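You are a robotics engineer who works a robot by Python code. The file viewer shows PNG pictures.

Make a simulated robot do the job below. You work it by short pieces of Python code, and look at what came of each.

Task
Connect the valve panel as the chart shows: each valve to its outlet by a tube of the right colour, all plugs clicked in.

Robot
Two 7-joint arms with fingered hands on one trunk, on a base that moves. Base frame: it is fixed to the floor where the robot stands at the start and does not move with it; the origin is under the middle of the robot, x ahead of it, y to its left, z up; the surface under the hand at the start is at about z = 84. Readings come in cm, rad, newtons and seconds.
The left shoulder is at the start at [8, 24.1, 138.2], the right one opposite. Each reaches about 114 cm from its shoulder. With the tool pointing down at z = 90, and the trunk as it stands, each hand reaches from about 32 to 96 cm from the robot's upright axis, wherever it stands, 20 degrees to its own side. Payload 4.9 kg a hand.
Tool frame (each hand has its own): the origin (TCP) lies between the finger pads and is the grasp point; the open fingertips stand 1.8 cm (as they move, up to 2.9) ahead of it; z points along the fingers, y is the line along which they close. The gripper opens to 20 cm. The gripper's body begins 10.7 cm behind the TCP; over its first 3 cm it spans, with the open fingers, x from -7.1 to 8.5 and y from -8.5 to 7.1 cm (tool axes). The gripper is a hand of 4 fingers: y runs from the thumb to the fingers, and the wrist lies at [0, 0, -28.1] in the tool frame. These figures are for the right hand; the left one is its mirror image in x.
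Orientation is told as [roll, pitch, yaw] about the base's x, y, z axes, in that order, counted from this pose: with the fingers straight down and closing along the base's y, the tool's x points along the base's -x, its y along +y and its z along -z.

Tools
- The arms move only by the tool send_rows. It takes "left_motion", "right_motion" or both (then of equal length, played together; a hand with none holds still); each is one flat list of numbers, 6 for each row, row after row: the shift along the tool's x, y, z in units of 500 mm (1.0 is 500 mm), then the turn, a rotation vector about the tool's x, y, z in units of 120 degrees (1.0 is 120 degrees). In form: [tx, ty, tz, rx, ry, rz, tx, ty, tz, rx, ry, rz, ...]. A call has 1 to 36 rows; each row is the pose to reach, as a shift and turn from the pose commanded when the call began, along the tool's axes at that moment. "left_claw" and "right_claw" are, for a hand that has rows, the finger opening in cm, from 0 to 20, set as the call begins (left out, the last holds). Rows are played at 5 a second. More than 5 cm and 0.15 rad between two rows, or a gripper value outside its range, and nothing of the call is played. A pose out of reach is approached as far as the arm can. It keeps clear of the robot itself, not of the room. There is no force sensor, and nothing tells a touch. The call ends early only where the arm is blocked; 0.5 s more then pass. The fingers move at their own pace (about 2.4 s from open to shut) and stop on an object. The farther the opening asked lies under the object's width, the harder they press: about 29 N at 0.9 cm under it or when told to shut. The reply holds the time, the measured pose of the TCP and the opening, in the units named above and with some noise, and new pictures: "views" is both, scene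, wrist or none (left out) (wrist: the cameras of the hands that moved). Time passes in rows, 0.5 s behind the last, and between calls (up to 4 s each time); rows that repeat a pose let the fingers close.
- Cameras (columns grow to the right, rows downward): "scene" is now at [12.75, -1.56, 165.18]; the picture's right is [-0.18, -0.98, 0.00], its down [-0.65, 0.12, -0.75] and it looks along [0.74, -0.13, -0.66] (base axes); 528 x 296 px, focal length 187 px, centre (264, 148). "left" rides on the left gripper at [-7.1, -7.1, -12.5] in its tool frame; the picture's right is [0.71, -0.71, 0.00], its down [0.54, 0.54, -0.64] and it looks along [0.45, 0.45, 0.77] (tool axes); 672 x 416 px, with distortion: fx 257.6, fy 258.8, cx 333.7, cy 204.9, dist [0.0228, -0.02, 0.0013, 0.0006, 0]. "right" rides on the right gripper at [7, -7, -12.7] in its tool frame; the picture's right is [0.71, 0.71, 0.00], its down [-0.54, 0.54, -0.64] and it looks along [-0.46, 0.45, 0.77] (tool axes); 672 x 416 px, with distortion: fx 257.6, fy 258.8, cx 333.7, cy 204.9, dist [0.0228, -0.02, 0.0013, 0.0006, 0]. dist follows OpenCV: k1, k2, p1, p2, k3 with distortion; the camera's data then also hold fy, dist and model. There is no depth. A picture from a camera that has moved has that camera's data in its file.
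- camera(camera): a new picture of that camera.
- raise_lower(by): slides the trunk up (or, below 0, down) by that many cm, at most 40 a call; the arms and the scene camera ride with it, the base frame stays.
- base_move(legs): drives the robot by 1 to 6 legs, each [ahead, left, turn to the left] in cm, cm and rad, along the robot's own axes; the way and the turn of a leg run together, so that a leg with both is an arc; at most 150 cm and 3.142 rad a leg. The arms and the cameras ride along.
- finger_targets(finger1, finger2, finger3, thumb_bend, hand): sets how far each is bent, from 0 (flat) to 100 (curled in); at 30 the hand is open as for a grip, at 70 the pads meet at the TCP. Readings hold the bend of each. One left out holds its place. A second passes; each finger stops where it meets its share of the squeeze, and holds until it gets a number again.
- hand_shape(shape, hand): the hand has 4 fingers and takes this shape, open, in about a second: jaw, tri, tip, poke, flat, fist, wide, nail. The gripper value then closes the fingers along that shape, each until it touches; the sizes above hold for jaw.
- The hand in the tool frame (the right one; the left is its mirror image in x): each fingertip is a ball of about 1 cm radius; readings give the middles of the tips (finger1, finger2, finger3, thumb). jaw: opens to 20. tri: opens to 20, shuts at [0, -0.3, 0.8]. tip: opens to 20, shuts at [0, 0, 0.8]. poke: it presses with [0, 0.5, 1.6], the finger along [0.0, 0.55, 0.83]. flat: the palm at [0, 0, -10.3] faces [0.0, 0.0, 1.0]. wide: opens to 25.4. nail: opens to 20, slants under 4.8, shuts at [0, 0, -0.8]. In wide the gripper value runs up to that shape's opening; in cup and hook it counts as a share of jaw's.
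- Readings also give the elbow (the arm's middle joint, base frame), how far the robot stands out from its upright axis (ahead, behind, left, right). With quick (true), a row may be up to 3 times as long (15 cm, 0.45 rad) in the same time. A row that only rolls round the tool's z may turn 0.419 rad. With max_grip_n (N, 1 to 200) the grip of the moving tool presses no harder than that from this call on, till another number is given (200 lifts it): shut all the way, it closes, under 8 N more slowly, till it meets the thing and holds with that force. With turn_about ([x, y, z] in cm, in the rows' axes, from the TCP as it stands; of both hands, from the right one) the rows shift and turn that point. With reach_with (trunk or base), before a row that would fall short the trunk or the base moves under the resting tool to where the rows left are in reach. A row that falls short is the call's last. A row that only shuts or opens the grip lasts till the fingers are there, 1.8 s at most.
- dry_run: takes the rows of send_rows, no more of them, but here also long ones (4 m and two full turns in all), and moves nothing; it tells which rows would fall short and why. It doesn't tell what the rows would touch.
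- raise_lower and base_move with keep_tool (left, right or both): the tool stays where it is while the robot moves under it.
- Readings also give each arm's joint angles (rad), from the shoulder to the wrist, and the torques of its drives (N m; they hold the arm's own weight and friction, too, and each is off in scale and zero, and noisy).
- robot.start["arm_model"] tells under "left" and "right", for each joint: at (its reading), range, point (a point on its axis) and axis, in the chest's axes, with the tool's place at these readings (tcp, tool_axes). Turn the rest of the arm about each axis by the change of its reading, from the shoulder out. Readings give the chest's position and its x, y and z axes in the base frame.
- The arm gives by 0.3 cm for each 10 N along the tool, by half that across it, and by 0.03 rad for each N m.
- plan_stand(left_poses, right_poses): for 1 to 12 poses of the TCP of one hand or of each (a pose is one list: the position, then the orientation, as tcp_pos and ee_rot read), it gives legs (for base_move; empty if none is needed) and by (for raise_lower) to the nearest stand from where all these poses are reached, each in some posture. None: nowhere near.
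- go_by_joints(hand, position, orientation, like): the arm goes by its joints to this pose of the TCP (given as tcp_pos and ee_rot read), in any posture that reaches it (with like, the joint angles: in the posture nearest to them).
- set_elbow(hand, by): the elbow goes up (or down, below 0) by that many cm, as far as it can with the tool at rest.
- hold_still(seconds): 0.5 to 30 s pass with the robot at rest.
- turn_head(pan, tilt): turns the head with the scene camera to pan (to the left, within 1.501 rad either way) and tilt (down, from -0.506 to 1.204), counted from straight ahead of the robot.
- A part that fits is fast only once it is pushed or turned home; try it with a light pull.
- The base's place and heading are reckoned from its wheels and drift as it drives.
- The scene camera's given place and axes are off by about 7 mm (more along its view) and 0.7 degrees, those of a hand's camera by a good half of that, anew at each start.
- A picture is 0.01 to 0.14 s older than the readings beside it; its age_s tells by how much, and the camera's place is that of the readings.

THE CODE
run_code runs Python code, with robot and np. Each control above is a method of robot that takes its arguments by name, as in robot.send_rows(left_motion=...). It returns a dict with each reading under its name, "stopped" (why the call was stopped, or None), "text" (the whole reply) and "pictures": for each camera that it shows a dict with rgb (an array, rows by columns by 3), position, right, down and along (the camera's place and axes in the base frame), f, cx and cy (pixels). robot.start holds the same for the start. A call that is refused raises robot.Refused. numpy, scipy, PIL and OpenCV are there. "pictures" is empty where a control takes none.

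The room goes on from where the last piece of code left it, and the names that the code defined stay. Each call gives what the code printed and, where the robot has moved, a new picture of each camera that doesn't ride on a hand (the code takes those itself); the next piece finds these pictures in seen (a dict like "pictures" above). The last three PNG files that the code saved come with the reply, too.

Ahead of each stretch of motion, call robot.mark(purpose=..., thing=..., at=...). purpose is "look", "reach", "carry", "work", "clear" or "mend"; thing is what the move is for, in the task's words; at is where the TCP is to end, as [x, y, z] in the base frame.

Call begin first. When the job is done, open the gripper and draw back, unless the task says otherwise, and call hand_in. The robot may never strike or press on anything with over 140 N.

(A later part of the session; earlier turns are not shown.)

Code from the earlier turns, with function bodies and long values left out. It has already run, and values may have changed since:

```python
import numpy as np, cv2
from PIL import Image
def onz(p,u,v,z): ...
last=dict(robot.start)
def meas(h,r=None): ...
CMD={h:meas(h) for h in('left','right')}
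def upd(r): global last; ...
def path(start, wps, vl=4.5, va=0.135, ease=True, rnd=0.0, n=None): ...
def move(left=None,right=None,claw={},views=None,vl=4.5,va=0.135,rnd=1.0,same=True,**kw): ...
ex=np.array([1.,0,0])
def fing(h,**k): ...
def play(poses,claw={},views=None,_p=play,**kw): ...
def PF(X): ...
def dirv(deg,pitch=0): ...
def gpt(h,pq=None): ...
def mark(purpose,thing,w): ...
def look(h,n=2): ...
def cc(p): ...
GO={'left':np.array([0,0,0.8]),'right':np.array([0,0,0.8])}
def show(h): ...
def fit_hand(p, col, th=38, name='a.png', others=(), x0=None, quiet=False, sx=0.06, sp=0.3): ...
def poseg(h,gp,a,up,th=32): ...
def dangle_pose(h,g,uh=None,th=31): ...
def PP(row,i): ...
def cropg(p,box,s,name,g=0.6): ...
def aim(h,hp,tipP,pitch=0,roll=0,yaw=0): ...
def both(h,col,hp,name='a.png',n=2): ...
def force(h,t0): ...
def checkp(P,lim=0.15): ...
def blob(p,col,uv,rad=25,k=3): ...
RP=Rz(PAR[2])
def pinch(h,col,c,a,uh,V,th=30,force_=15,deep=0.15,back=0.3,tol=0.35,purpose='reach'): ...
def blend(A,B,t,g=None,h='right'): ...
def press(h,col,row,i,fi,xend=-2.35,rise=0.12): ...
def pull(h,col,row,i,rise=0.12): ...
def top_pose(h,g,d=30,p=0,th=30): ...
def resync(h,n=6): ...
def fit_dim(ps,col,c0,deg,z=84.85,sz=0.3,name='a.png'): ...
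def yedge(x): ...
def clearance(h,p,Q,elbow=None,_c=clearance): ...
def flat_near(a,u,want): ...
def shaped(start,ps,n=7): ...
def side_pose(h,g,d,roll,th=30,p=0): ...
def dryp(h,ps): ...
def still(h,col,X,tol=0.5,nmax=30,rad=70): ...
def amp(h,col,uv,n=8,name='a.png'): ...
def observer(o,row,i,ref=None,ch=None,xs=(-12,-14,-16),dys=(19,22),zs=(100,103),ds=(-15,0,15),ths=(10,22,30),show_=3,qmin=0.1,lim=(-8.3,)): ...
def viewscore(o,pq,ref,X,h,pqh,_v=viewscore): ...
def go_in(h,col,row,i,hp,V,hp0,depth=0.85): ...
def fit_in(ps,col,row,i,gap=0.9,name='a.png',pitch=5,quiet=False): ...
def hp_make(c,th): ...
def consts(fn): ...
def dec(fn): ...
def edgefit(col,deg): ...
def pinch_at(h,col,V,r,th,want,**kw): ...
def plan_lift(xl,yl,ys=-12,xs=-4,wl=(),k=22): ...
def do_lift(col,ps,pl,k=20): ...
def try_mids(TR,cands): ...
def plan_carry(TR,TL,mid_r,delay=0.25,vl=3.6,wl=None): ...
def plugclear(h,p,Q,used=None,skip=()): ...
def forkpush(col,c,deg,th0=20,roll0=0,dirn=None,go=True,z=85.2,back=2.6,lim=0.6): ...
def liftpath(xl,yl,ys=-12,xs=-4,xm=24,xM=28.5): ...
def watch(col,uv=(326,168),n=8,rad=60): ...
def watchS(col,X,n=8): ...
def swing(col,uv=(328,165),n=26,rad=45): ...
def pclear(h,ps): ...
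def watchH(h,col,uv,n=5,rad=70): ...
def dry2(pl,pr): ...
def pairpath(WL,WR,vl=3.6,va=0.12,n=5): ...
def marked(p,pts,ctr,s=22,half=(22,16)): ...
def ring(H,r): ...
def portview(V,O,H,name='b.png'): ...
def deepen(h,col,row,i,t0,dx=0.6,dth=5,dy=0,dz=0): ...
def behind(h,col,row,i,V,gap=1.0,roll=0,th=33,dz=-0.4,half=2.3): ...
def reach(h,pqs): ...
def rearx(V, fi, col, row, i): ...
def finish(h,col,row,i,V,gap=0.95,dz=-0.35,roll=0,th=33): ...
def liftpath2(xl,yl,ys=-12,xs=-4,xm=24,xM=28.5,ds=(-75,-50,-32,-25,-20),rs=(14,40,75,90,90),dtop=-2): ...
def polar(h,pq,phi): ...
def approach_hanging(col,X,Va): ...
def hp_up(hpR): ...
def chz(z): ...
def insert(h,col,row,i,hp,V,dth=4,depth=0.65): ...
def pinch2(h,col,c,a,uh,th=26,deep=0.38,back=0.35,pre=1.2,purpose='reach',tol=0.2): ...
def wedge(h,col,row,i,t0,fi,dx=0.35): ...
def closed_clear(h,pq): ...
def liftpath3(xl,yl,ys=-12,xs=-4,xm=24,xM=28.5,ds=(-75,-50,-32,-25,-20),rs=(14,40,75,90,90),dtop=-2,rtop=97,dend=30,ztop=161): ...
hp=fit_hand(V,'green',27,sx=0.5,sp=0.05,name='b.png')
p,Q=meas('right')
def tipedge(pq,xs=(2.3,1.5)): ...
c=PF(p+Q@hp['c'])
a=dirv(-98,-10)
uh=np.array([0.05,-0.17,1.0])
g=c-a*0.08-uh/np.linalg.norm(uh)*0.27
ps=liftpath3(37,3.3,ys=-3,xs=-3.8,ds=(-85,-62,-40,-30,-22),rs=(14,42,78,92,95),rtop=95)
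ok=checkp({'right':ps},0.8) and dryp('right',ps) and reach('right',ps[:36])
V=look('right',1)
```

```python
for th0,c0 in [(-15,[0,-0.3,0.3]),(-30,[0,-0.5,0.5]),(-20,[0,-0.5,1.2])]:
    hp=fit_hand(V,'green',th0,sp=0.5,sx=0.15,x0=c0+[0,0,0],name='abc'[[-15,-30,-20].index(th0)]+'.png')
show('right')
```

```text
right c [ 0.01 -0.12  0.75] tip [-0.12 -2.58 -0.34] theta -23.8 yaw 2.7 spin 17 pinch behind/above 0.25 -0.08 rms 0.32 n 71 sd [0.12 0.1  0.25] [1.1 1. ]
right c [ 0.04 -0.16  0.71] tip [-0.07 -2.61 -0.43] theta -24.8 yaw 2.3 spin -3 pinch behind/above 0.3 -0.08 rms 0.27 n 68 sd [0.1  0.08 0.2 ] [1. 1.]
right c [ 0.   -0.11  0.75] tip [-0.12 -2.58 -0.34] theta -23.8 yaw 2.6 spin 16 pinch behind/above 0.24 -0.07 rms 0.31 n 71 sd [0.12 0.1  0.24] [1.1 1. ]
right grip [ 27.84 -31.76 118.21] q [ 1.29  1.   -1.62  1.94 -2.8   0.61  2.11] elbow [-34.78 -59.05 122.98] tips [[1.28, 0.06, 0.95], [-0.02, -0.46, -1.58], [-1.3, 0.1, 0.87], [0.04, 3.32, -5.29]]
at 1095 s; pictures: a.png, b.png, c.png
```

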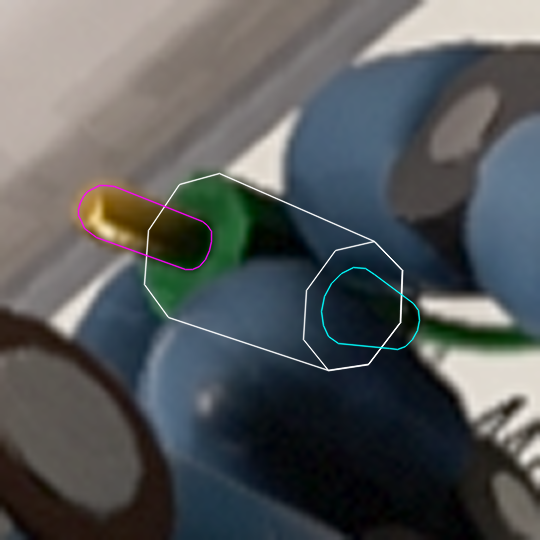

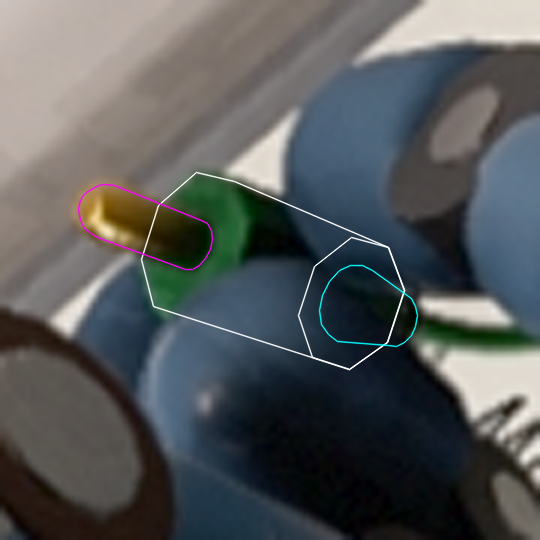

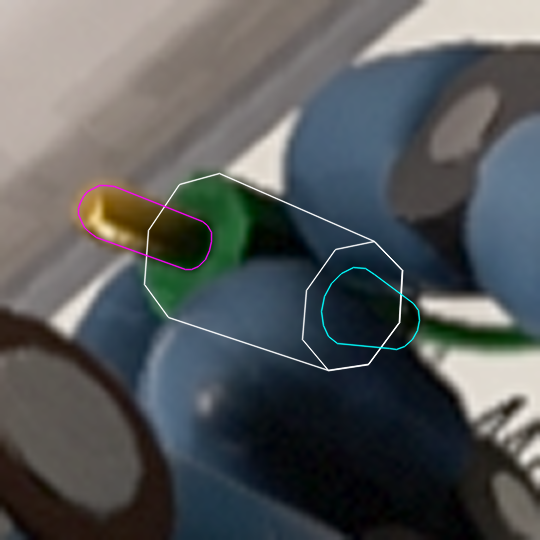

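```python
V1=V
for k in range(2):
    upd(robot.hold_still(seconds=0.5)); T=np.array(last['right_fingertips']); print(T.tolist(),last['right_bend'],np.linalg.norm(T[0]-T[2]).round(2))
V=look('right',2)
hp=fit_hand(V,'green',-20,sp=0.5,sx=0.5,x0=[0,-0.15,0.7,0,0,0],name='a.png')
A=np.array(Image.fromarray(V1['rgb'][130:220,280:400]).resize((720,540),Image.BICUBIC)); B=np.array(Image.fromarray(V['rgb'][130:220,280:400]).resize((720,540),Image.BICUBIC))
Image.fromarray((255*(np.hstack([A,B])/255.)**0.55).astype(np.uint8)).save('b.png')
```

```text
[[1.28, 0.06, 0.95], [-0.02, -0.46, -1.58], [-1.3, 0.1, 0.87], [0.07, 3.32, -5.4]] [68.0, 81.0, 68.0, 100.0] 2.58
[[1.28, 0.06, 0.95], [-0.02, -0.46, -1.58], [-1.3, 0.1, 0.87], [-0.01, 3.3, -5.29]] [68.0, 81.0, 68.0, 100.0] 2.58
right c [ 0.06 -0.17  0.67] tip [-0.05 -2.62 -0.47] theta -24.8 yaw 2.4 spin -4 pinch behind/above 0.33 -0.11 rms 0.27 n 69 sd [0.14 0.11 0.28] [1.1 1. ]
at 1096 s; pictures: scene, a.png, b.png
```

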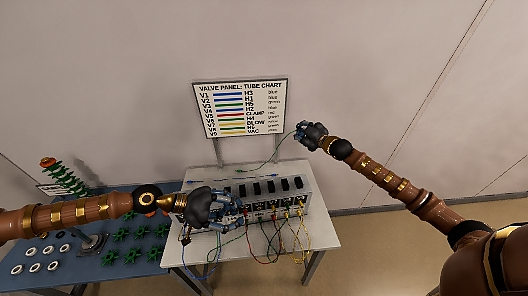

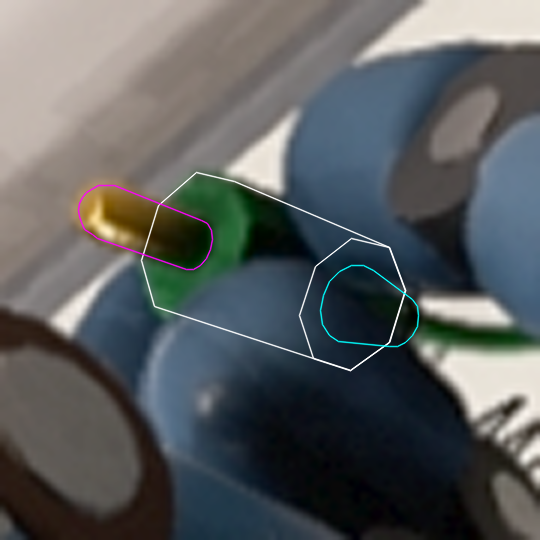

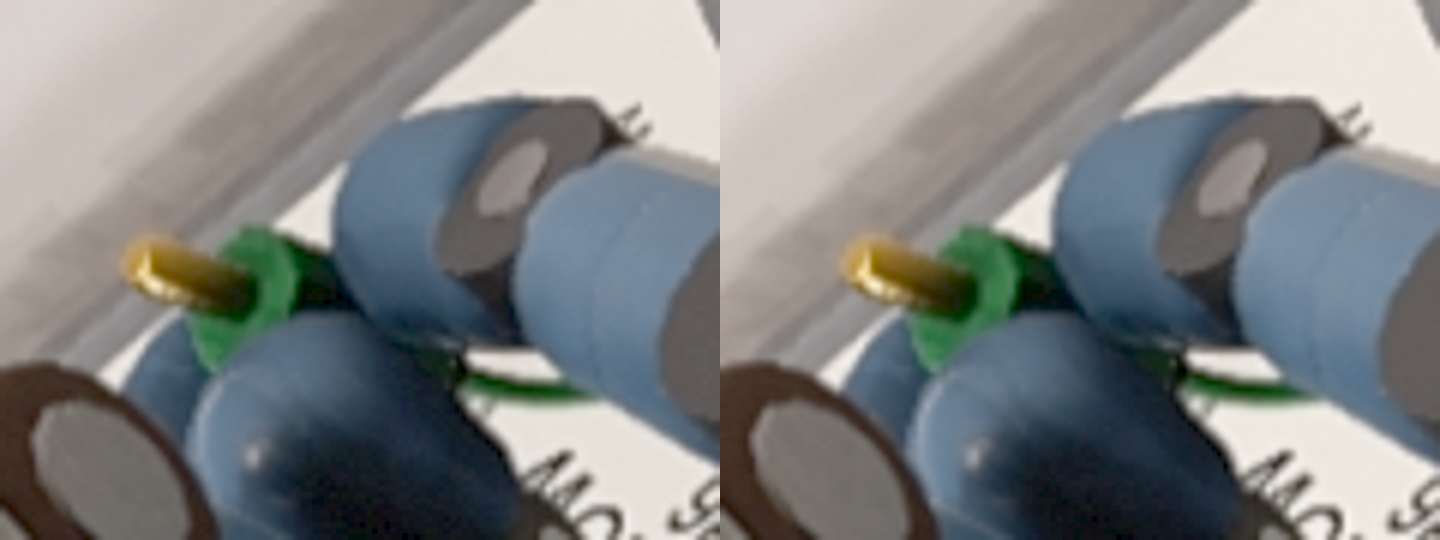

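```python
for n,v in list(globals().items()):
    if isinstance(v,dict) and 'tips' in v and 'h' in v:
        T=v['tips']; s=np.linalg.norm(T[0]-T[2])
        if s<3.5: print(n,v['h'],s.round(2),T[0],T[2],PF(v['tool'][0]).round(0))
for k in list(range(18,len(ps),3))+[len(ps)-1]:
    Q=ps[k][1]; print(k,gpt('right',ps[k]).round(1),'x',(Q[:,0]@RP).round(2),'y',(Q[:,1]@RP).round(2),'z',(Q[:,2]@RP).round(2))
Q=meas('right')[1]; print('a now',(Q@hp['a'])@RP)
S=seen['scene']; cropg(S,(215,100,345,190),9,'c.png',g=0.9)
```

```text
VL left 3.1 [-1.54 -0.16  1.13] [ 1.56 -0.08  1.11] [ -4.  -7. 160.]
VR right 3.2 [ 1.58 -0.03  1.06] [-1.62  0.06  1.08] [-10. -36.  98.]
V right 2.58 [1.28 0.06 0.95] [-1.3   0.1   0.87] [ 27. -32. 118.]
VG right 3.33 [ 1.91 -0.15  1.13] [-1.42 -0.01  1.12] [-10. -26.  86.]
VLg left 2.65 [-1.39 -0.11  0.96] [ 1.26 -0.07  0.84] [-8. 23. 86.]
V1 right 2.58 [1.28 0.06 0.95] [-1.3   0.1   0.87] [ 27. -32. 118.]
V2 left 2.95 [-1.54 -0.1   1.21] [1.4  0.06 1.08] [-14.  18.  92.]
co left 1.63 [-0.89 -0.12  0.67] [ 0.73 -0.04  0.53] [ -9.  34. 102.]
18 [ 27.9 -31.5 118.2] x [-0.27 -0.23 -0.94] y [-0.28  0.95 -0.15] z [ 0.92  0.22 -0.32]
21 [ 28.4 -26.2 123.4] x [-0.12 -0.13 -0.98] y [-0.37  0.93 -0.08] z [ 0.92  0.35 -0.16]
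24 [ 28.5 -19.9 127.6] x [-0.04 -0.05 -1.  ] y [-0.44  0.9  -0.03] z [ 0.9   0.44 -0.06]
27 [ 28.5 -13.5 132. ] x [ 0.01  0.02 -1.  ] y [-0.52  0.85  0.02] z [0.85 0.52 0.02]
30 [ 28.2  -9.  138.3] x [ 0.03  0.07 -1.  ] y [-0.62  0.78  0.04] z [0.78 0.62 0.06]
33 [ 27.5  -6.7 147.1] x [ 0.02  0.08 -1.  ] y [-0.72  0.69  0.04] z [0.69 0.72 0.08]
36 [ 25.3  -5.7 156. ] x [ 0.01  0.09 -1.  ] y [-0.82  0.58  0.04] z [0.58 0.81 0.08]
39 [ 19.4  -4.5 161. ] x [-0.01  0.09 -1.  ] y [-0.9   0.44  0.04] z [0.44 0.9  0.08]
42 [  9.9  -3.4 162. ] x [-0.02  0.08 -1.  ] y [-0.96  0.26  0.04] z [0.27 0.96 0.08]
45 [  1.1  -3.  161.5] x [-0.04  0.08 -1.  ] y [-0.99  0.1   0.04] z [0.1  0.99 0.08]
48 [ -3.3  -3.  161.1] x [-0.04  0.08 -1.  ] y [-1.    0.01  0.04] z [0.01 1.   0.08]
49 [ -3.8  -3.  161. ] x [-0.04  0.08 -1.  ] y [-1.   -0.    0.04] z [0.   1.   0.08]
a now [-0.12 -0.94  0.31]
at 1096 s; pictures: c.png
```

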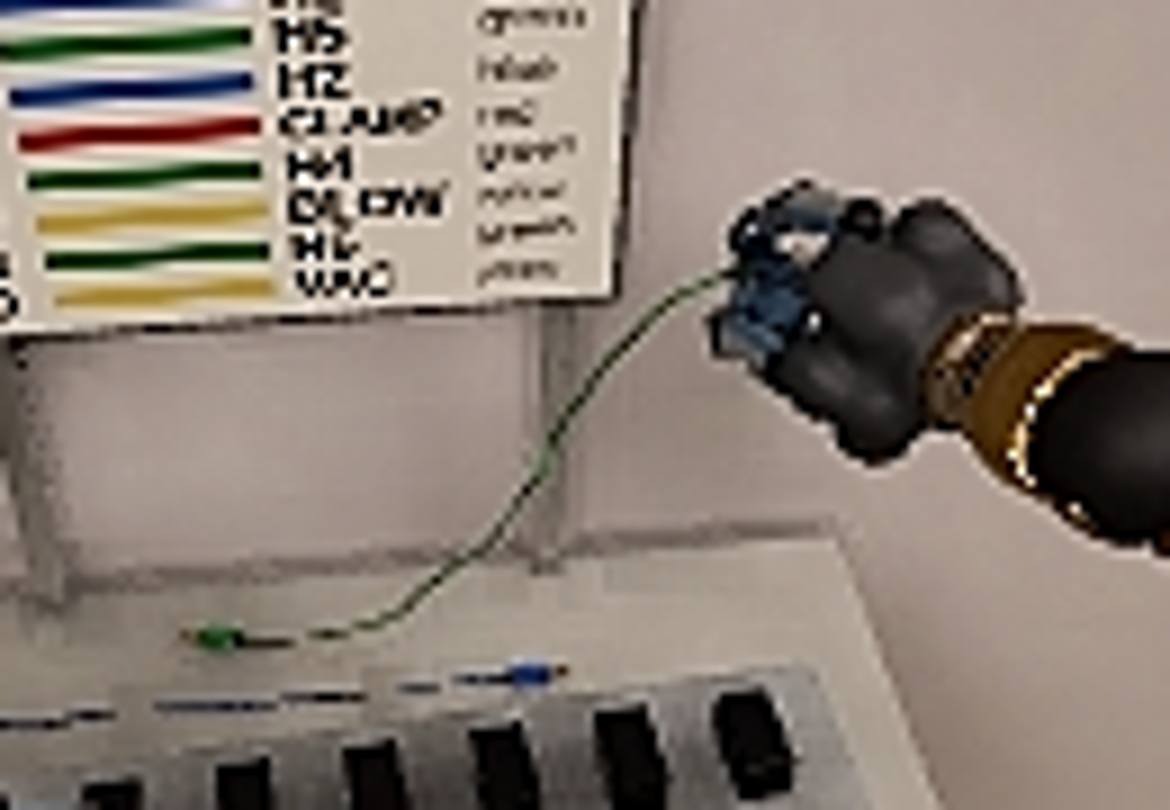

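```python
cam=cc(V)
b=blob(V,'green',(582,138),14,3); print(b, PF(onz(cam,b[0],b[1],84.8)))
w=[side_pose('right',(28.5,-22,126),-36,90,30),side_pose('right',(28.5,-13,132.5),-28,97,30)]
p1=shaped(CMD['right'],path(CMD['right'],w,2.4,0.1,rnd=1.0,ease=False),4)
ok=checkp({'right':p1},0.8) and reach('right',p1); print(ok,len(p1))
if ok:
    mark('carry','green tube',p1)
    play({'right':p1},max_grip_n=15)
    T=np.array(last['right_fingertips']); print(T.tolist(),np.linalg.norm(T[0]-T[2]).round(2))
    V=look('right',1)
    hp=fit_hand(V,'green',-25,sp=0.5,sx=0.3,x0=[0,-0.15,0.7,0,0,0],name='a.png')
    Image.fromarray(V['rgb']).resize((1344,832)).save('c.png')
```

```text
[582.49 136.34] [35.01  0.6  84.8 ]
right 13 rows {} unreach []
hands gap 27.8 max grip dist 49.9
True 13
[[1.42, -0.02, 0.93], [0.04, -0.43, -1.56], [-1.3, 0.1, 0.87], [-0.01, 3.3, -5.29]] 2.72
right c [ 0.23 -0.31  0.38] tip [ 0.09 -2.76 -0.74] theta -24.5 yaw 2.9 spin -2 pinch behind/above 0.53 -0.33 rms 0.26 n 72 sd [0.12 0.1  0.24] [1.1 1. ]
at 1101 s; pictures: scene, a.png, c.png
```

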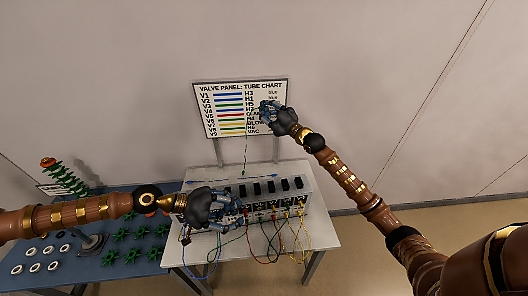

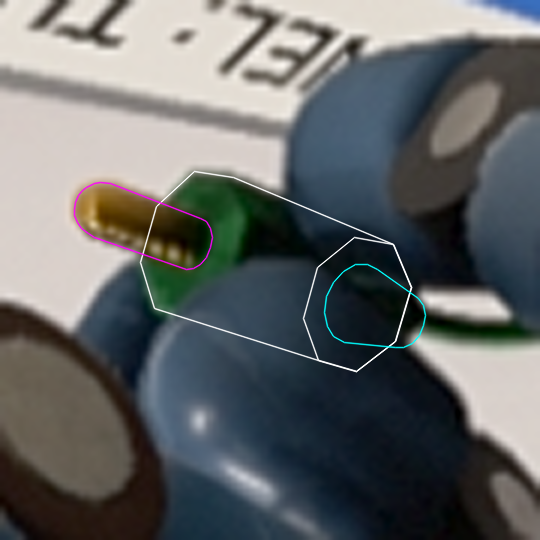

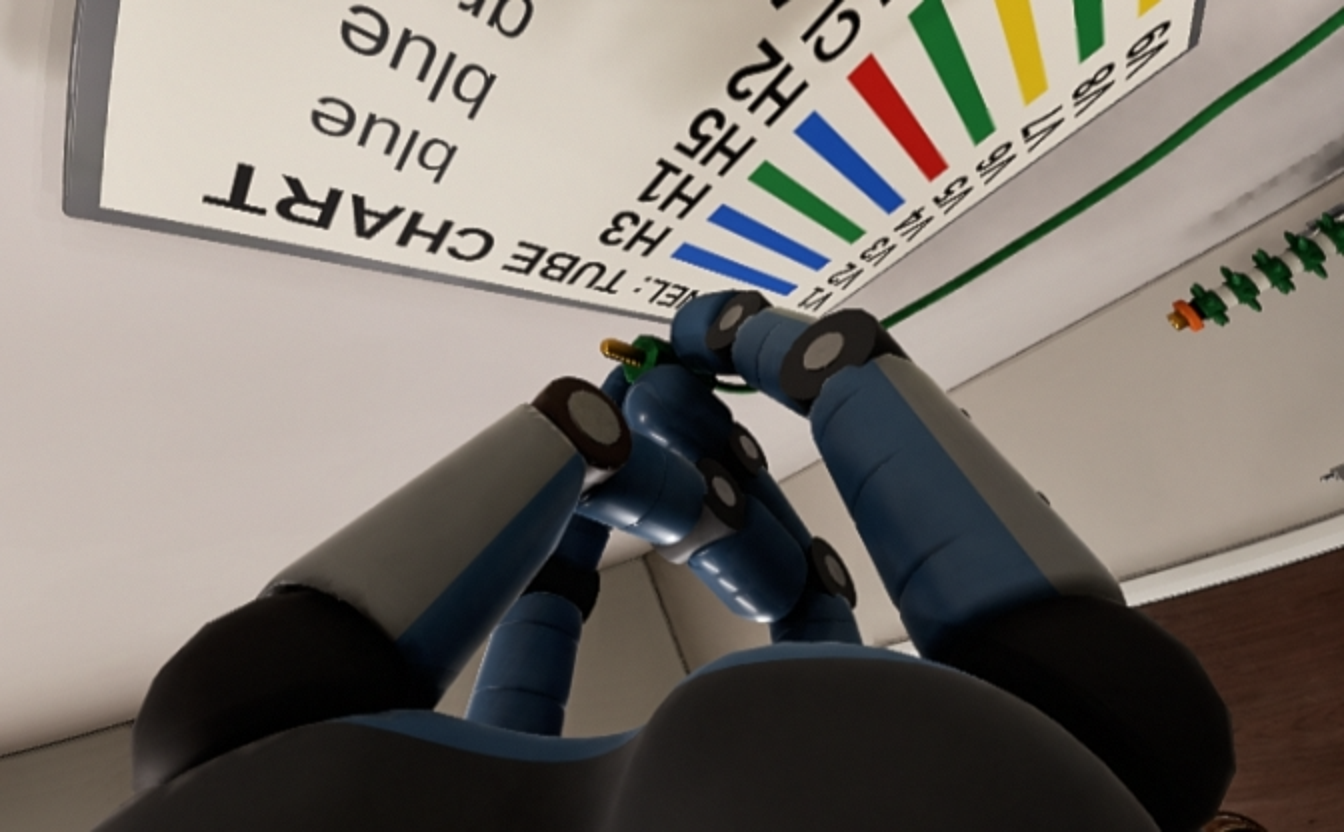

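```python
RT=112
w=[side_pose('right',(28,-9,141),-20,100),side_pose('right',(25.5,-7,161.5),-2,RT),side_pose('right',(10,-6.5,162.5),14,RT),side_pose('right',(-3.8,-6,161),30,RT)]
p2=shaped(CMD['right'],path(CMD['right'],w,3.4,0.12,rnd=1.0,ease=False))
ok=checkp({'right':p2},0.8) and reach('right',p2); print(ok,len(p2))
if ok:
    mark('carry','green tube',p2)
    play({'right':p2},max_grip_n=15)
    T=np.array(last['right_fingertips']); print(T.tolist(),np.linalg.norm(T[0]-T[2]).round(2))
    V=look('right',1)
    cropg(V,(270,110,430,240),6,'a.png',g=0.7)
    Va=watchH('left','green',(322,165),n=3,rad=110)
    Image.fromarray(Va['rgb']).resize((1344,832)).save('c.png')
```

```text
right 24 rows {} unreach []
hands gap 27.9 max grip dist 56.5
True 24
right off by [-0.38  0.1  -0.16] [-0.01 -0.    0.01]
[[1.46, 0.0, 1.08], [0.04, -0.43, -1.56], [-1.4, 0.03, 0.97], [-0.01, 3.3, -5.29]] 2.86
[[315.6, 182.4], [313.8, 182.1], [312.4, 181.5]]
at 1112 s; pictures: scene, a.png, c.png
```

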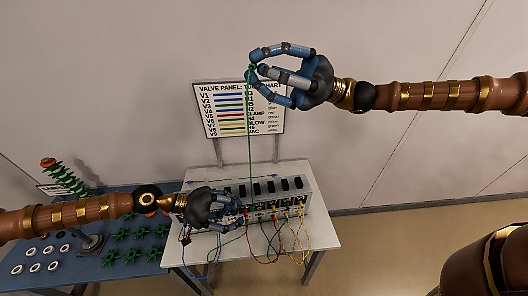

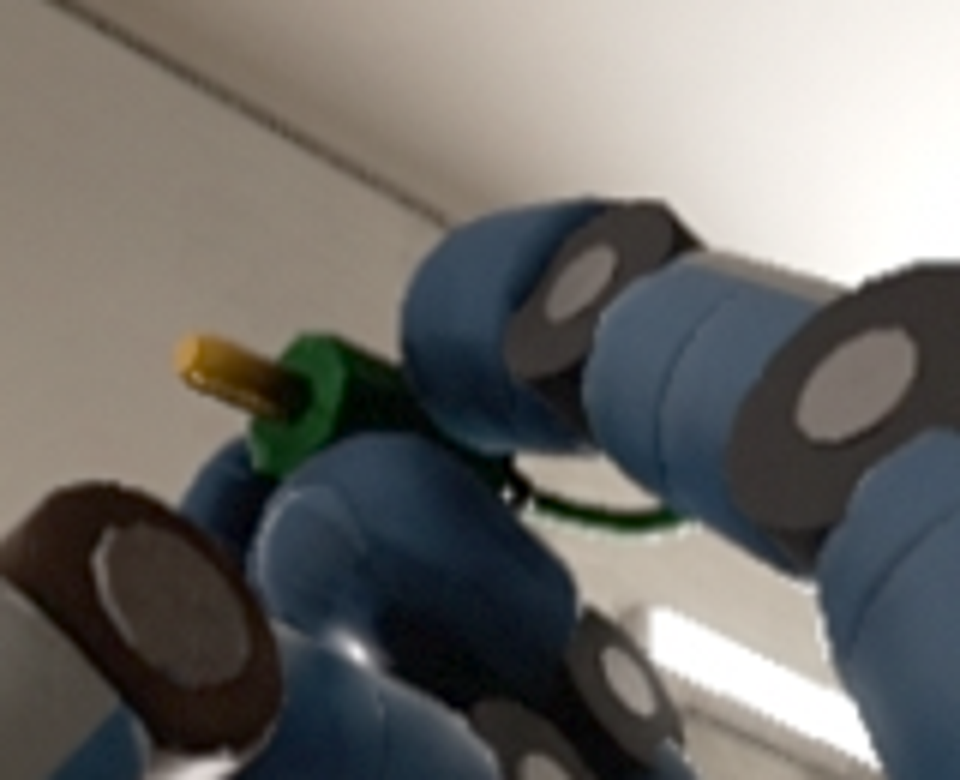

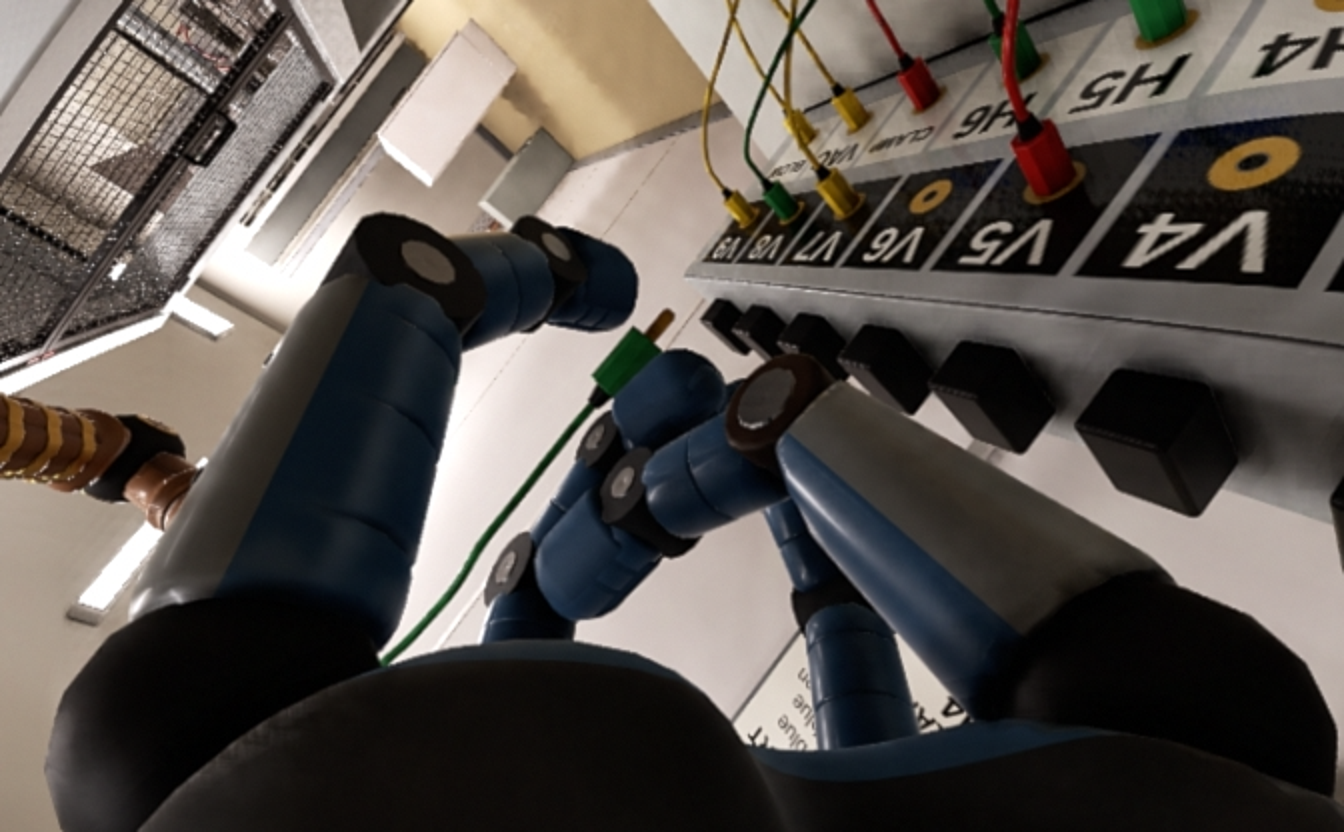

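```python
hp=fit_hand(V,'green',-18,sp=0.5,sx=0.1,x0=[0,-0.15,0.7,0,0,0],name=None)
for k in range(2):
    upd(robot.hold_still(seconds=0.5))
    V=look('right',1); T=V['tips']; print(last['time_s'],np.linalg.norm(T[0]-T[2]).round(2))
    hp=fit_hand(V,'green',np.degrees(np.arcsin(hp['a'][2])),sp=0.5,sx=0.1,x0=list(hp['c'])+[0,0,0],name='a.png')
```

```text
right c [ 0.13 -0.25  0.63] tip [-0.03 -2.81 -0.24] theta -18.7 yaw 3.4 spin 7 pinch behind/above 0.38 -0.3 rms 0.33 n 80 sd [0.1  0.08 0.21] [1.2 1.1]
1117.1 2.86
right c [ 0.17 -0.31  0.61] tip [ 0.04 -2.93 -0.02] theta -13.4 yaw 2.7 spin 6 pinch behind/above 0.4 -0.35 rms 0.29 n 86 sd [0.09 0.07 0.19] [1.  1.2]
1119.3 2.86
right c [ 0.16 -0.31  0.64] tip [ 0.04 -2.96  0.11] theta -11.3 yaw 2.5 spin 6 pinch behind/above 0.39 -0.33 rms 0.24 n 88 sd [0.09 0.07 0.18] [0.9 1.2]
at 1120 s; pictures: scene, a.png
```

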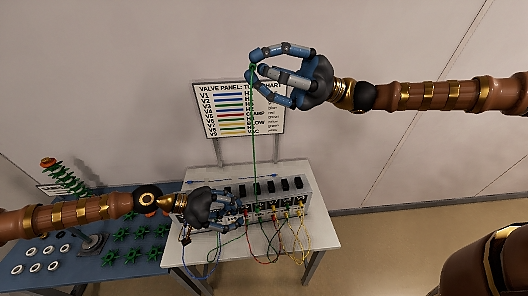

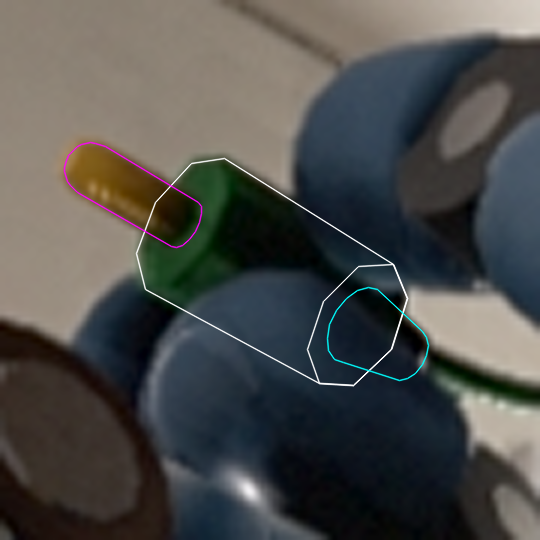

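```python
def topfit():
    global V,hp
    V=look('right',1); T=V['tips']; print(last['time_s'],np.linalg.norm(T[0]-T[2]).round(2))
    return V
for k in range(3):
    upd(robot.hold_still(seconds=7))
    topfit()
    hp=fit_hand(V,'green',np.degrees(np.arcsin(hp['a'][2]))+7,sp=0.5,sx=0.1,x0=list(hp['c'])+[0,0,0],name='a.png')
    if np.degrees(np.arcsin(hp['a'][2]))>12: break
```

```text
1131.1 2.86
right c [ 0.12 -0.34  0.77] tip [ 0.01 -3.04  0.88] theta 2.5 yaw 2.4 spin 6 pinch behind/above 0.34 -0.28 rms 0.22 n 102 sd [0.08 0.06 0.16] [1.  1.8]
1140.1 2.86
right c [ 0.05 -0.29  1.01] tip [-0.1  -2.87  1.78] theta 16.5 yaw 3.1 spin 3 pinch behind/above 0.29 -0.1 rms 0.22 n 111 sd [0.07 0.04 0.13] [1.3 2.6]
at 1141 s; pictures: scene, a.png
```

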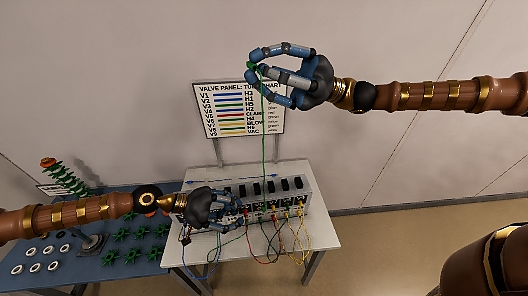

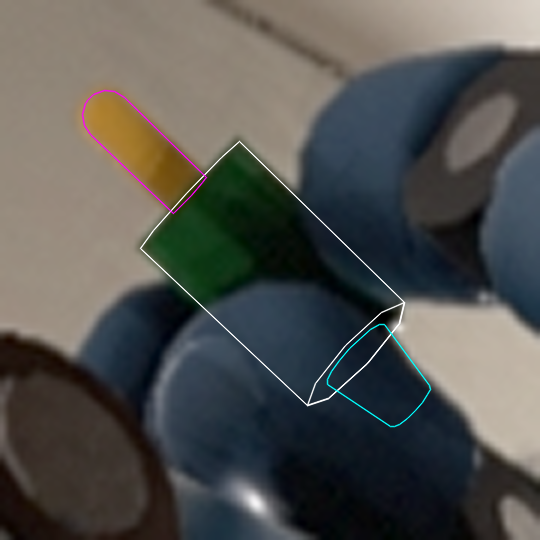

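```python
pr=shaped(CMD['right'],path(CMD['right'],[side_pose('right',(-3.8,-6,161),30,93)],3.4,0.12,ease=False))
pl=path(CMD['left'],[dangle_pose('left',(-9.6,-2.3,113.5),th=28)],n=len(pr))
ok=checkp({'left':pl,'right':pr},0.8) and dry2(pl,pr); print(ok,len(pr))
if ok:
    mark('reach','green tube, its plug',pl)
    play({'left':pl,'right':pr},max_grip_n=15)
    V=look('right',1)
    Va=watchH('left','green',(322,165),n=4,rad=80)
    hp=fit_hand(V,'green',24,sp=0.3,sx=0.1,x0=list(hp['c'])+[0,0,0],name='a.png')
    cropg(Va,(240,90,420,250),5,'b.png',g=0.7)
```

```text
left 9 rows {} unreach []
right 9 rows {} unreach []
hands gap 31.2 max grip dist 48.4
True 9
right off by [-0.42 -0.07 -0.16] [-0.   -0.01  0.  ]
[[321.1, 162.9], [321.2, 163.0], [321.2, 163.2], [321.3, 163.2]]
right c [ 0.01 -0.29  1.18] tip [-0.22 -2.66  2.45] theta 28.0 yaw 5.0 spin 2 pinch behind/above 0.34 -0.01 rms 0.15 n 104 sd [0.07 0.05 0.15] [0.8 1.4]
at 1149 s; pictures: scene, a.png, b.png
```

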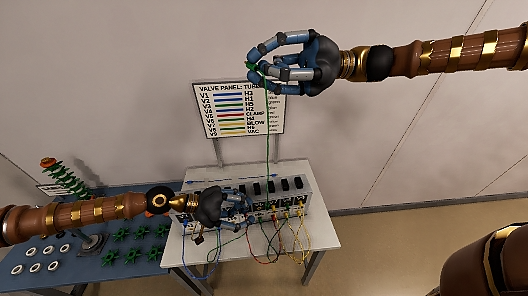

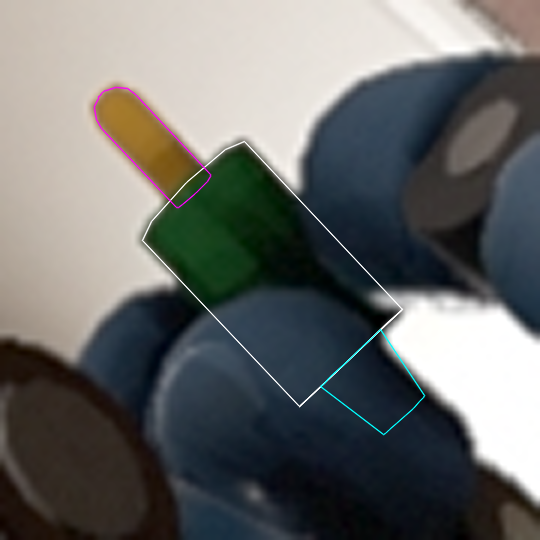

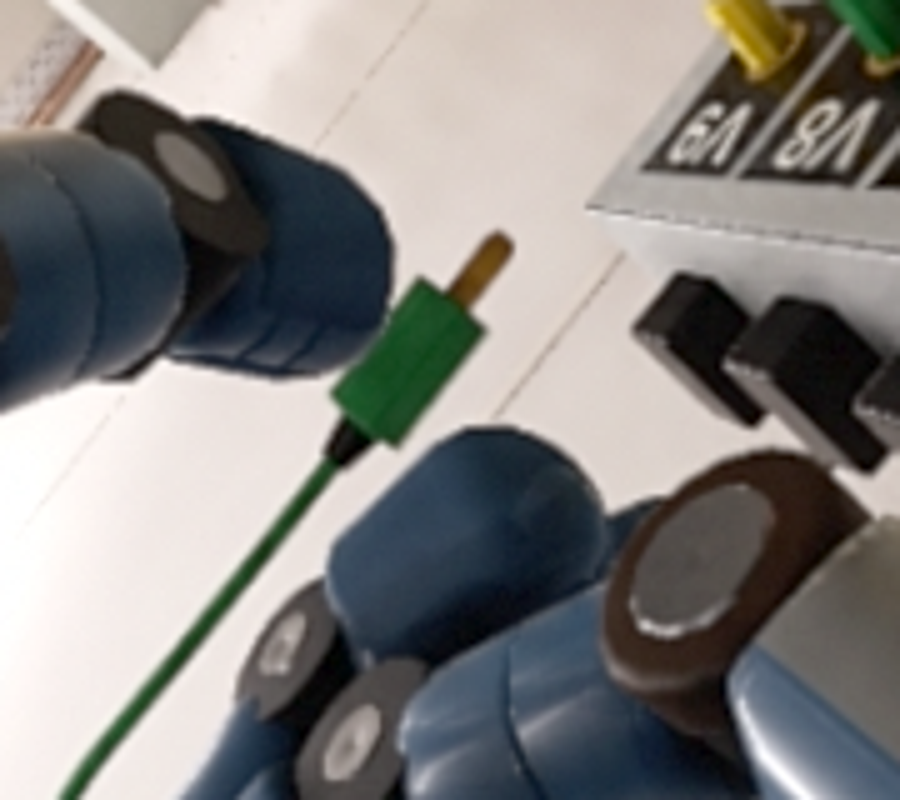

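```python
hpR=hp
Vk,r,u2=approach_hanging('green',np.array([-9.3,-8.5,113.3]),Va)
print(r,u2)
```

```text
green [ -8.89  -8.65 113.1 ] a [-0.  0. -1.] u [-0.37  0.93  0.  ] rms 0.13 n 94 sd [0.19 0.35 0.05] [0.6 3.  5.7]
left 1 rows {} unreach [] end [ 30 120]
hands gap 30.5 max grip dist 47.5
[[325.4, 165.3], [325.3, 164.8], [325.2, 165.0], [325.5, 164.9]]
green [ -8.75  -8.81 113.12] a [ 0.01  0.01 -1.  ] u [-0.41  0.91  0.01] rms 0.15 n 120 sd [0.09 0.17 0.03] [0.4 2.2 3.1]
facet: turn -4.6 contrast 3.3 rows 5
flats [0.35 0.94 0.01] [0.28 0.96 0.01]
(array([ -8.75,  -8.81, 113.12]), array([ 0.01,  0.01, -1.  ]), array([-0.41,  0.91,  0.01])) (array([0.31, 0.95, 0.01]), np.float64(3.3172879985054093))
at 1152 s; pictures: scene, a.png
```

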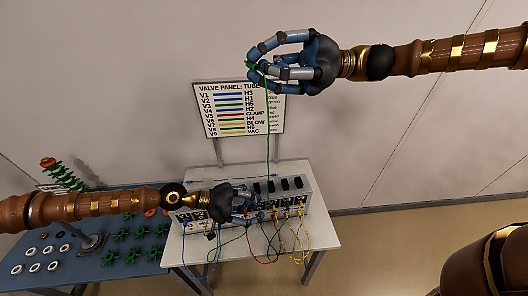

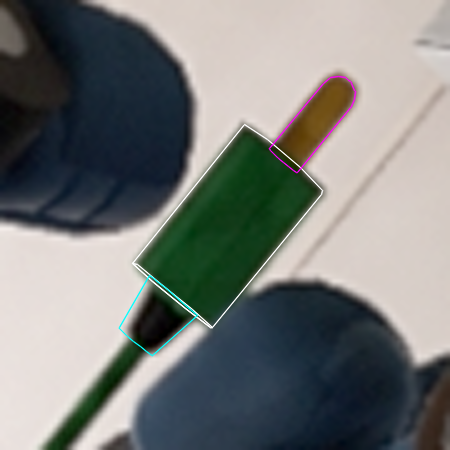

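```python
c,a,u=r
hpL=pinch2('left','green',c,a,(0.26,0.965,0),th=26)
print(last['left_fingertips'])
V=look('right',1)
hpR=fit_hand(V,'green',28,sp=0.1,sx=0.1,x0=list(hpR['c'])+[np.radians(5),0,0],name='c.png'); print(V['tips'])
```

```text
left 4 rows {} unreach [] end [ 30 100]
hands gap 28.7 max grip dist 47.5
left c [ 0.17 -0.41  0.81] tip [ 0.12 -2.83  2.  ] theta 26.1 yaw 1.2 spin -2 pinch behind/above 0.41 -0.12 rms 0.12 n 138 sd [0.06 0.04 0.14] [0.6 1.3]
offset x,along,up 0.18 0.02 -0.21 theta 26.1
left c [-0.15 -0.58  0.07] tip [-0.1  -2.94  1.39] theta 29.2 yaw -1.0 spin 22 pinch behind/above 0.2 -0.75 rms 0.33 n 139 sd [0.07 0.05 0.16] [0.7 1.4]
offset x,along,up -0.16 -0.2 0.54 theta 29.2
left off by [0.03 0.24 0.2 ] [ 0. -0.  0.]
left c [ 0.27 -0.32  1.21] tip [ 0.22 -2.79  2.31] theta 24.1 yaw 1.1 spin -43 pinch behind/above 0.5 0.39 rms 0.17 n 138 sd [0.07 0.05 0.16] [0.6 1.5]
offset x,along,up 0.28 0.11 -0.62 theta 24.1
Traceback (most recent call last):
  File "code362", line 2, in <module>
    hpL=pinch2('left','green',c,a,(0.26,0.965,0),th=26)
  File "code321", line 16, in pinch2
    assert np.linalg.norm(e)<1.5 and it<2,'no good pinch pose'
           ^^^^^^^^^^^^^^^^^^^^^^^^^^^^^^
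AssertionError: no good pinch pose
at 1166 s; pictures: scene, a.png
```

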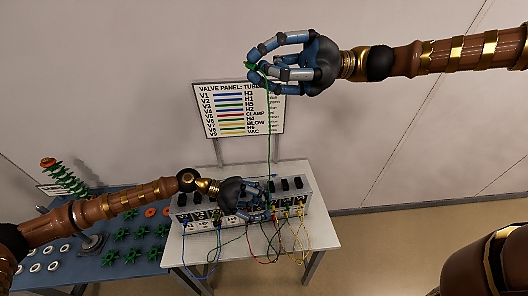

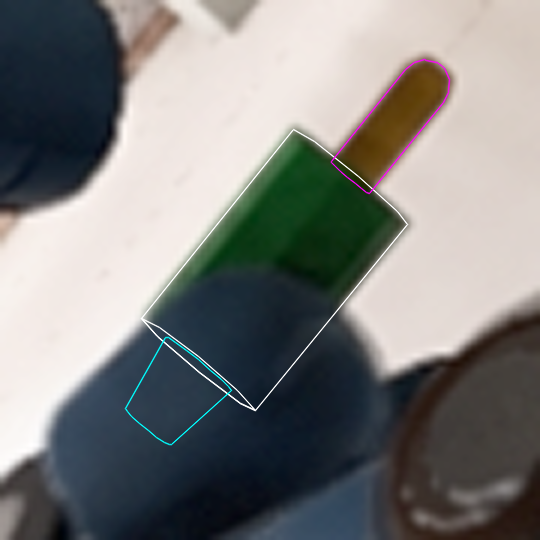

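```python
def hfit(h,col,th,n=1,name='a.png',sx=0.3):
    V0=look(h,n); best=None
    import io,contextlib
    for c0 in ([0,-0.4,0.8],[0.2,-0.3,1.3],[-0.1,-0.5,0.4]):
        f=io.StringIO()
        with contextlib.redirect_stdout(f): hp=fit_hand(V0,col,th,sx=sx,name=None,sp=0.05,x0=c0+[0,0,0])
        s=f.getvalue(); rms=float(s.split('rms')[1].split()[0])
        if best is None or rms<best[0]: best=(rms,hp,s)
        if rms<0.16: break
    print(best[2].strip()); return best[1],V0
def offs(h,hp,back=0.35,deep=0.38):
    a0=hp['a']; u0=np.cross(a0,ex); u0*=np.sign(-u0[2]); u0/=np.linalg.norm(u0)
    e=hp['c']-(GO[h]+a0*back+u0*deep); print('offset x,along,up',e[0].round(2),(e@a0).round(2),(e@u0).round(2)); return e,u0
hp,V0=hfit('left','green',25); e,u0=offs('left',hp)
if abs(e@u0)>0.2:
    p,Q=meas('left'); d=CMD['left'][0]-p
    p,Q=CMD['left']; move(left=[(p+Q@(e*0.85),Q)],vl=1.0)
    hp,V0=hfit('left','green',26); e,u0=offs('left',hp)
if abs(e[0])<0.5 and -0.28<e@u0<0.3:
    fing('left',finger1=70,finger3=70)
    hpL=fit_hand(look('left',1),'green',26,name='b.png',sp=0.05)
    V=look('right',1)
    hpR=fit_hand(V,'green',28,sp=0.1,sx=0.1,x0=list(hpR['c'])+[np.radians(5),0,0],name='c.png'); print(V['tips'])
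```

```text
left c [ 0.33 -0.32  1.19] tip [ 0.29 -2.78  2.3 ] theta 24.3 yaw 1.0 spin -7 pinch behind/above 0.49 0.31 rms 0.11 n 137 sd [0.1  0.06 0.2 ] [0.8 1.5]
offset x,along,up 0.34 0.1 -0.61
left c [ 0.15 -0.49  0.81] tip [ 0.1  -2.96  1.89] theta 23.6 yaw 1.2 spin -2 pinch behind/above 0.49 -0.14 rms 0.14 n 143 sd [0.05 0.03 0.11] [0.6 1.3]
offset x,along,up 0.16 0.1 -0.19
left [67.0, 80.0, 67.0, 100.0] [[-1.67, -0.03, 0.74], [0.04, -0.38, -1.48], [1.75, -0.05, 0.88], [0.04, 3.45, -5.32]] 5.69
left c [ 0.05 -0.49  0.95] tip [-0.01 -2.97  2.01] theta 23.0 yaw 1.3 spin -46 pinch behind/above 0.46 -0.02 rms 0.23 n 121 sd [0.06 0.04 0.13] [0.8 1.4]
right c [-0.01 -0.34  1.29] tip [-0.26 -2.53  2.84] theta 35.1 yaw 5.4 spin 1 pinch behind/above 0.44 0.02 rms 0.17 n 96 sd [0.07 0.05 0.15] [0.7 1.3]
[[ 1.46  0.    1.08]
 [ 0.04 -0.43 -1.56]
 [-1.4   0.03  0.97]
 [ 0.06  3.36 -5.4 ]]
at 1178 s; pictures: scene, b.png, c.png
```

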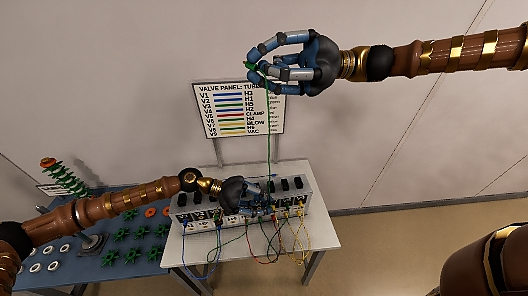

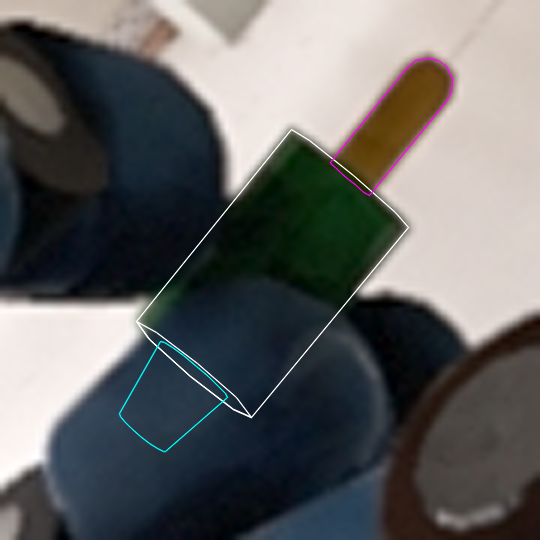

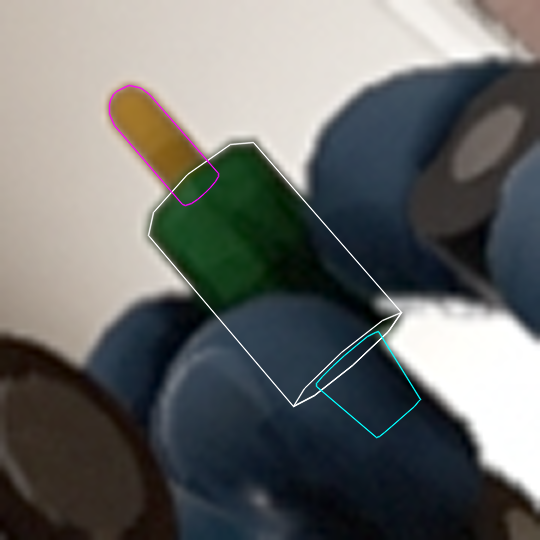

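```python
H=PP(1,5)
hpA,thA=hp_up(hpR); hpA,thA=hp_make([0.05,-0.34,1.2],34),34
T=aim('right',hpA,H+[-1.4,0,0],pitch=31-thA)
TL=side_pose('left',(-10,H[1]+16.3,98),0,28,22)
A=CMD['right'];B=CMD['left']; gT=gpt('right',T)
WR=[blend(A,T,0.2,g=(-5,-8,143)),blend(A,T,0.55,g=(-8,-9,116)),blend(A,T,0.92,g=gT+[-1.5,-0.3,3.5]),T]
WL=[blend(B,TL,0.2,g=(-10,0,112),h='left'),blend(B,TL,0.65,g=(-11.5,9,105),h='left'),blend(B,TL,0.95,g=(-10.5,10,99),h='left'),TL]
pl,pr,ok=pairpath(WL,WR,n=3)
if ok:
    mark('carry','green tube to V6',pr)
    play({'left':pl,'right':pr},max_grip_n=15)
    print(last['left_fingertips'],last['right_fingertips'])
    hp,V,O=both('right','green',hpA); portview(V,O,H)
    print({k:np.round(v,2) for k,v in hp.items() if k in('c','a','tipP','aP','rms')},H); show('right')
```

```text
left 23 rows {} unreach []
right 23 rows {'panel': 3.5, 'valves': 5.7} unreach []
hands gap 4.6 max grip dist 46.8
True True {(1, 2): (5.5, 2.2)} {(1, 4): (2.1, 1.8), (1, 6): (2.1, 1.8)}
[[-1.51, -0.17, 1.03], [-0.15, -0.36, -1.48], [1.53, -0.08, 0.99], [0.01, 3.27, -5.32]] [[1.54, 0.02, 1.07], [0.04, -0.43, -1.56], [-1.44, 0.02, 1.01], [0.06, 3.36, -5.4]]
right tip [-1.41 -6.17 97.22] yaw 3.7 pitch -3.9 | tool tip [-0.16 -2.56  2.97] theta 35.4 behind 0.53 rms 0.28 [95, 55]
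{'c': array([-0.  , -0.36,  1.41]), 'a': array([-0.06, -0.81,  0.58]), 'tipP': array([-1.41, -6.17, 97.22]), 'aP': array([ 1.  ,  0.06, -0.07])} [ 0.   -6.39 97.47]
right grip [-4.69 -6.35 97.57] q [ 0.51  1.44 -2.23  2.31 -2.65  1.45  2.08] elbow [ -8.9  -42.94 139.22] tips [[1.54, 0.02, 1.07], [0.04, -0.43, -1.56], [-1.44, 0.02, 1.01], [0.06, 3.36, -5.4]]
at 1190 s; pictures: scene, a.png, b.png
```

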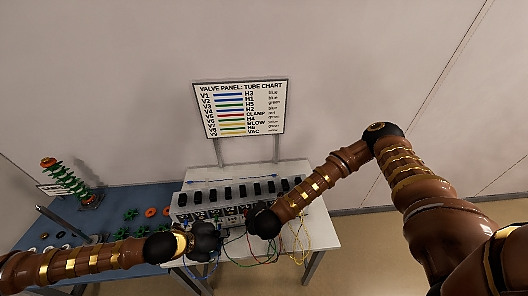

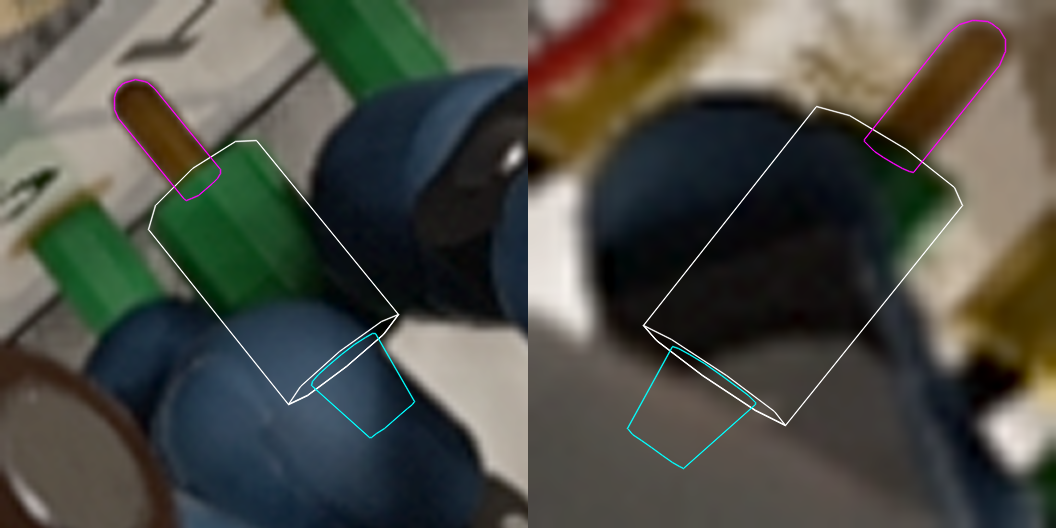

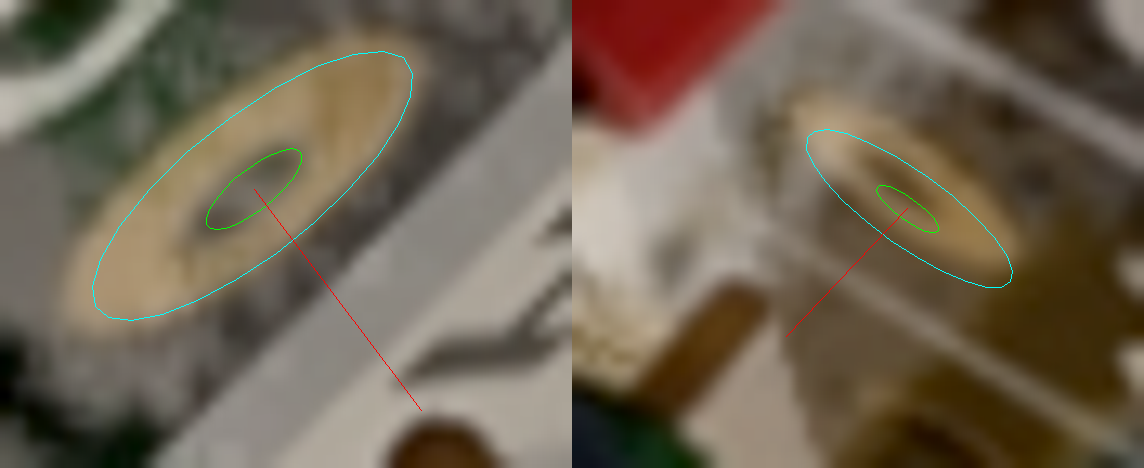

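```python
t0=np.array(last['right_joint torques'])
fi,V,O=go_in('right','green',1,5,hp,V,hp,depth=0.7)
print(force('right',t0),last['right_fingertips'])
```

```text
right tip [-1.44 -6.19 97.28] yaw 4.6 pitch -6.0 | tool tip [-0.14 -2.56  2.91] theta 37.4 behind 0.49 rms 0.23 [96]
right 1 rows {'panel': 1.4, 'valves': 3.6} unreach [] end [ 30 120]
hands gap 5.6 max grip dist 18.2
gap 1.02 yaw -0.7 pitch 0.9 rear [-3.52 -6.34 97.4 ] grip pt [-2.71 -6.31 97.75] rms 0.24 [28, 9] shift [ 0.06 -0.   -0.06]
[[1.55, 0.25, 1.09], [0.04, -0.43, -1.56], [-1.42, 0.08, 1.04], [0.06, 3.36, -5.4]] [-2.5  -6.22 97.85] [-2.48 -6.36 97.94]
[ 3.6  0.4 -0. ] [[1.55, 0.25, 1.09], [0.04, -0.43, -1.56], [-1.42, 0.08, 1.04], [0.06, 3.36, -5.4]]
at 1193 s; pictures: scene, a.png, b.png
```

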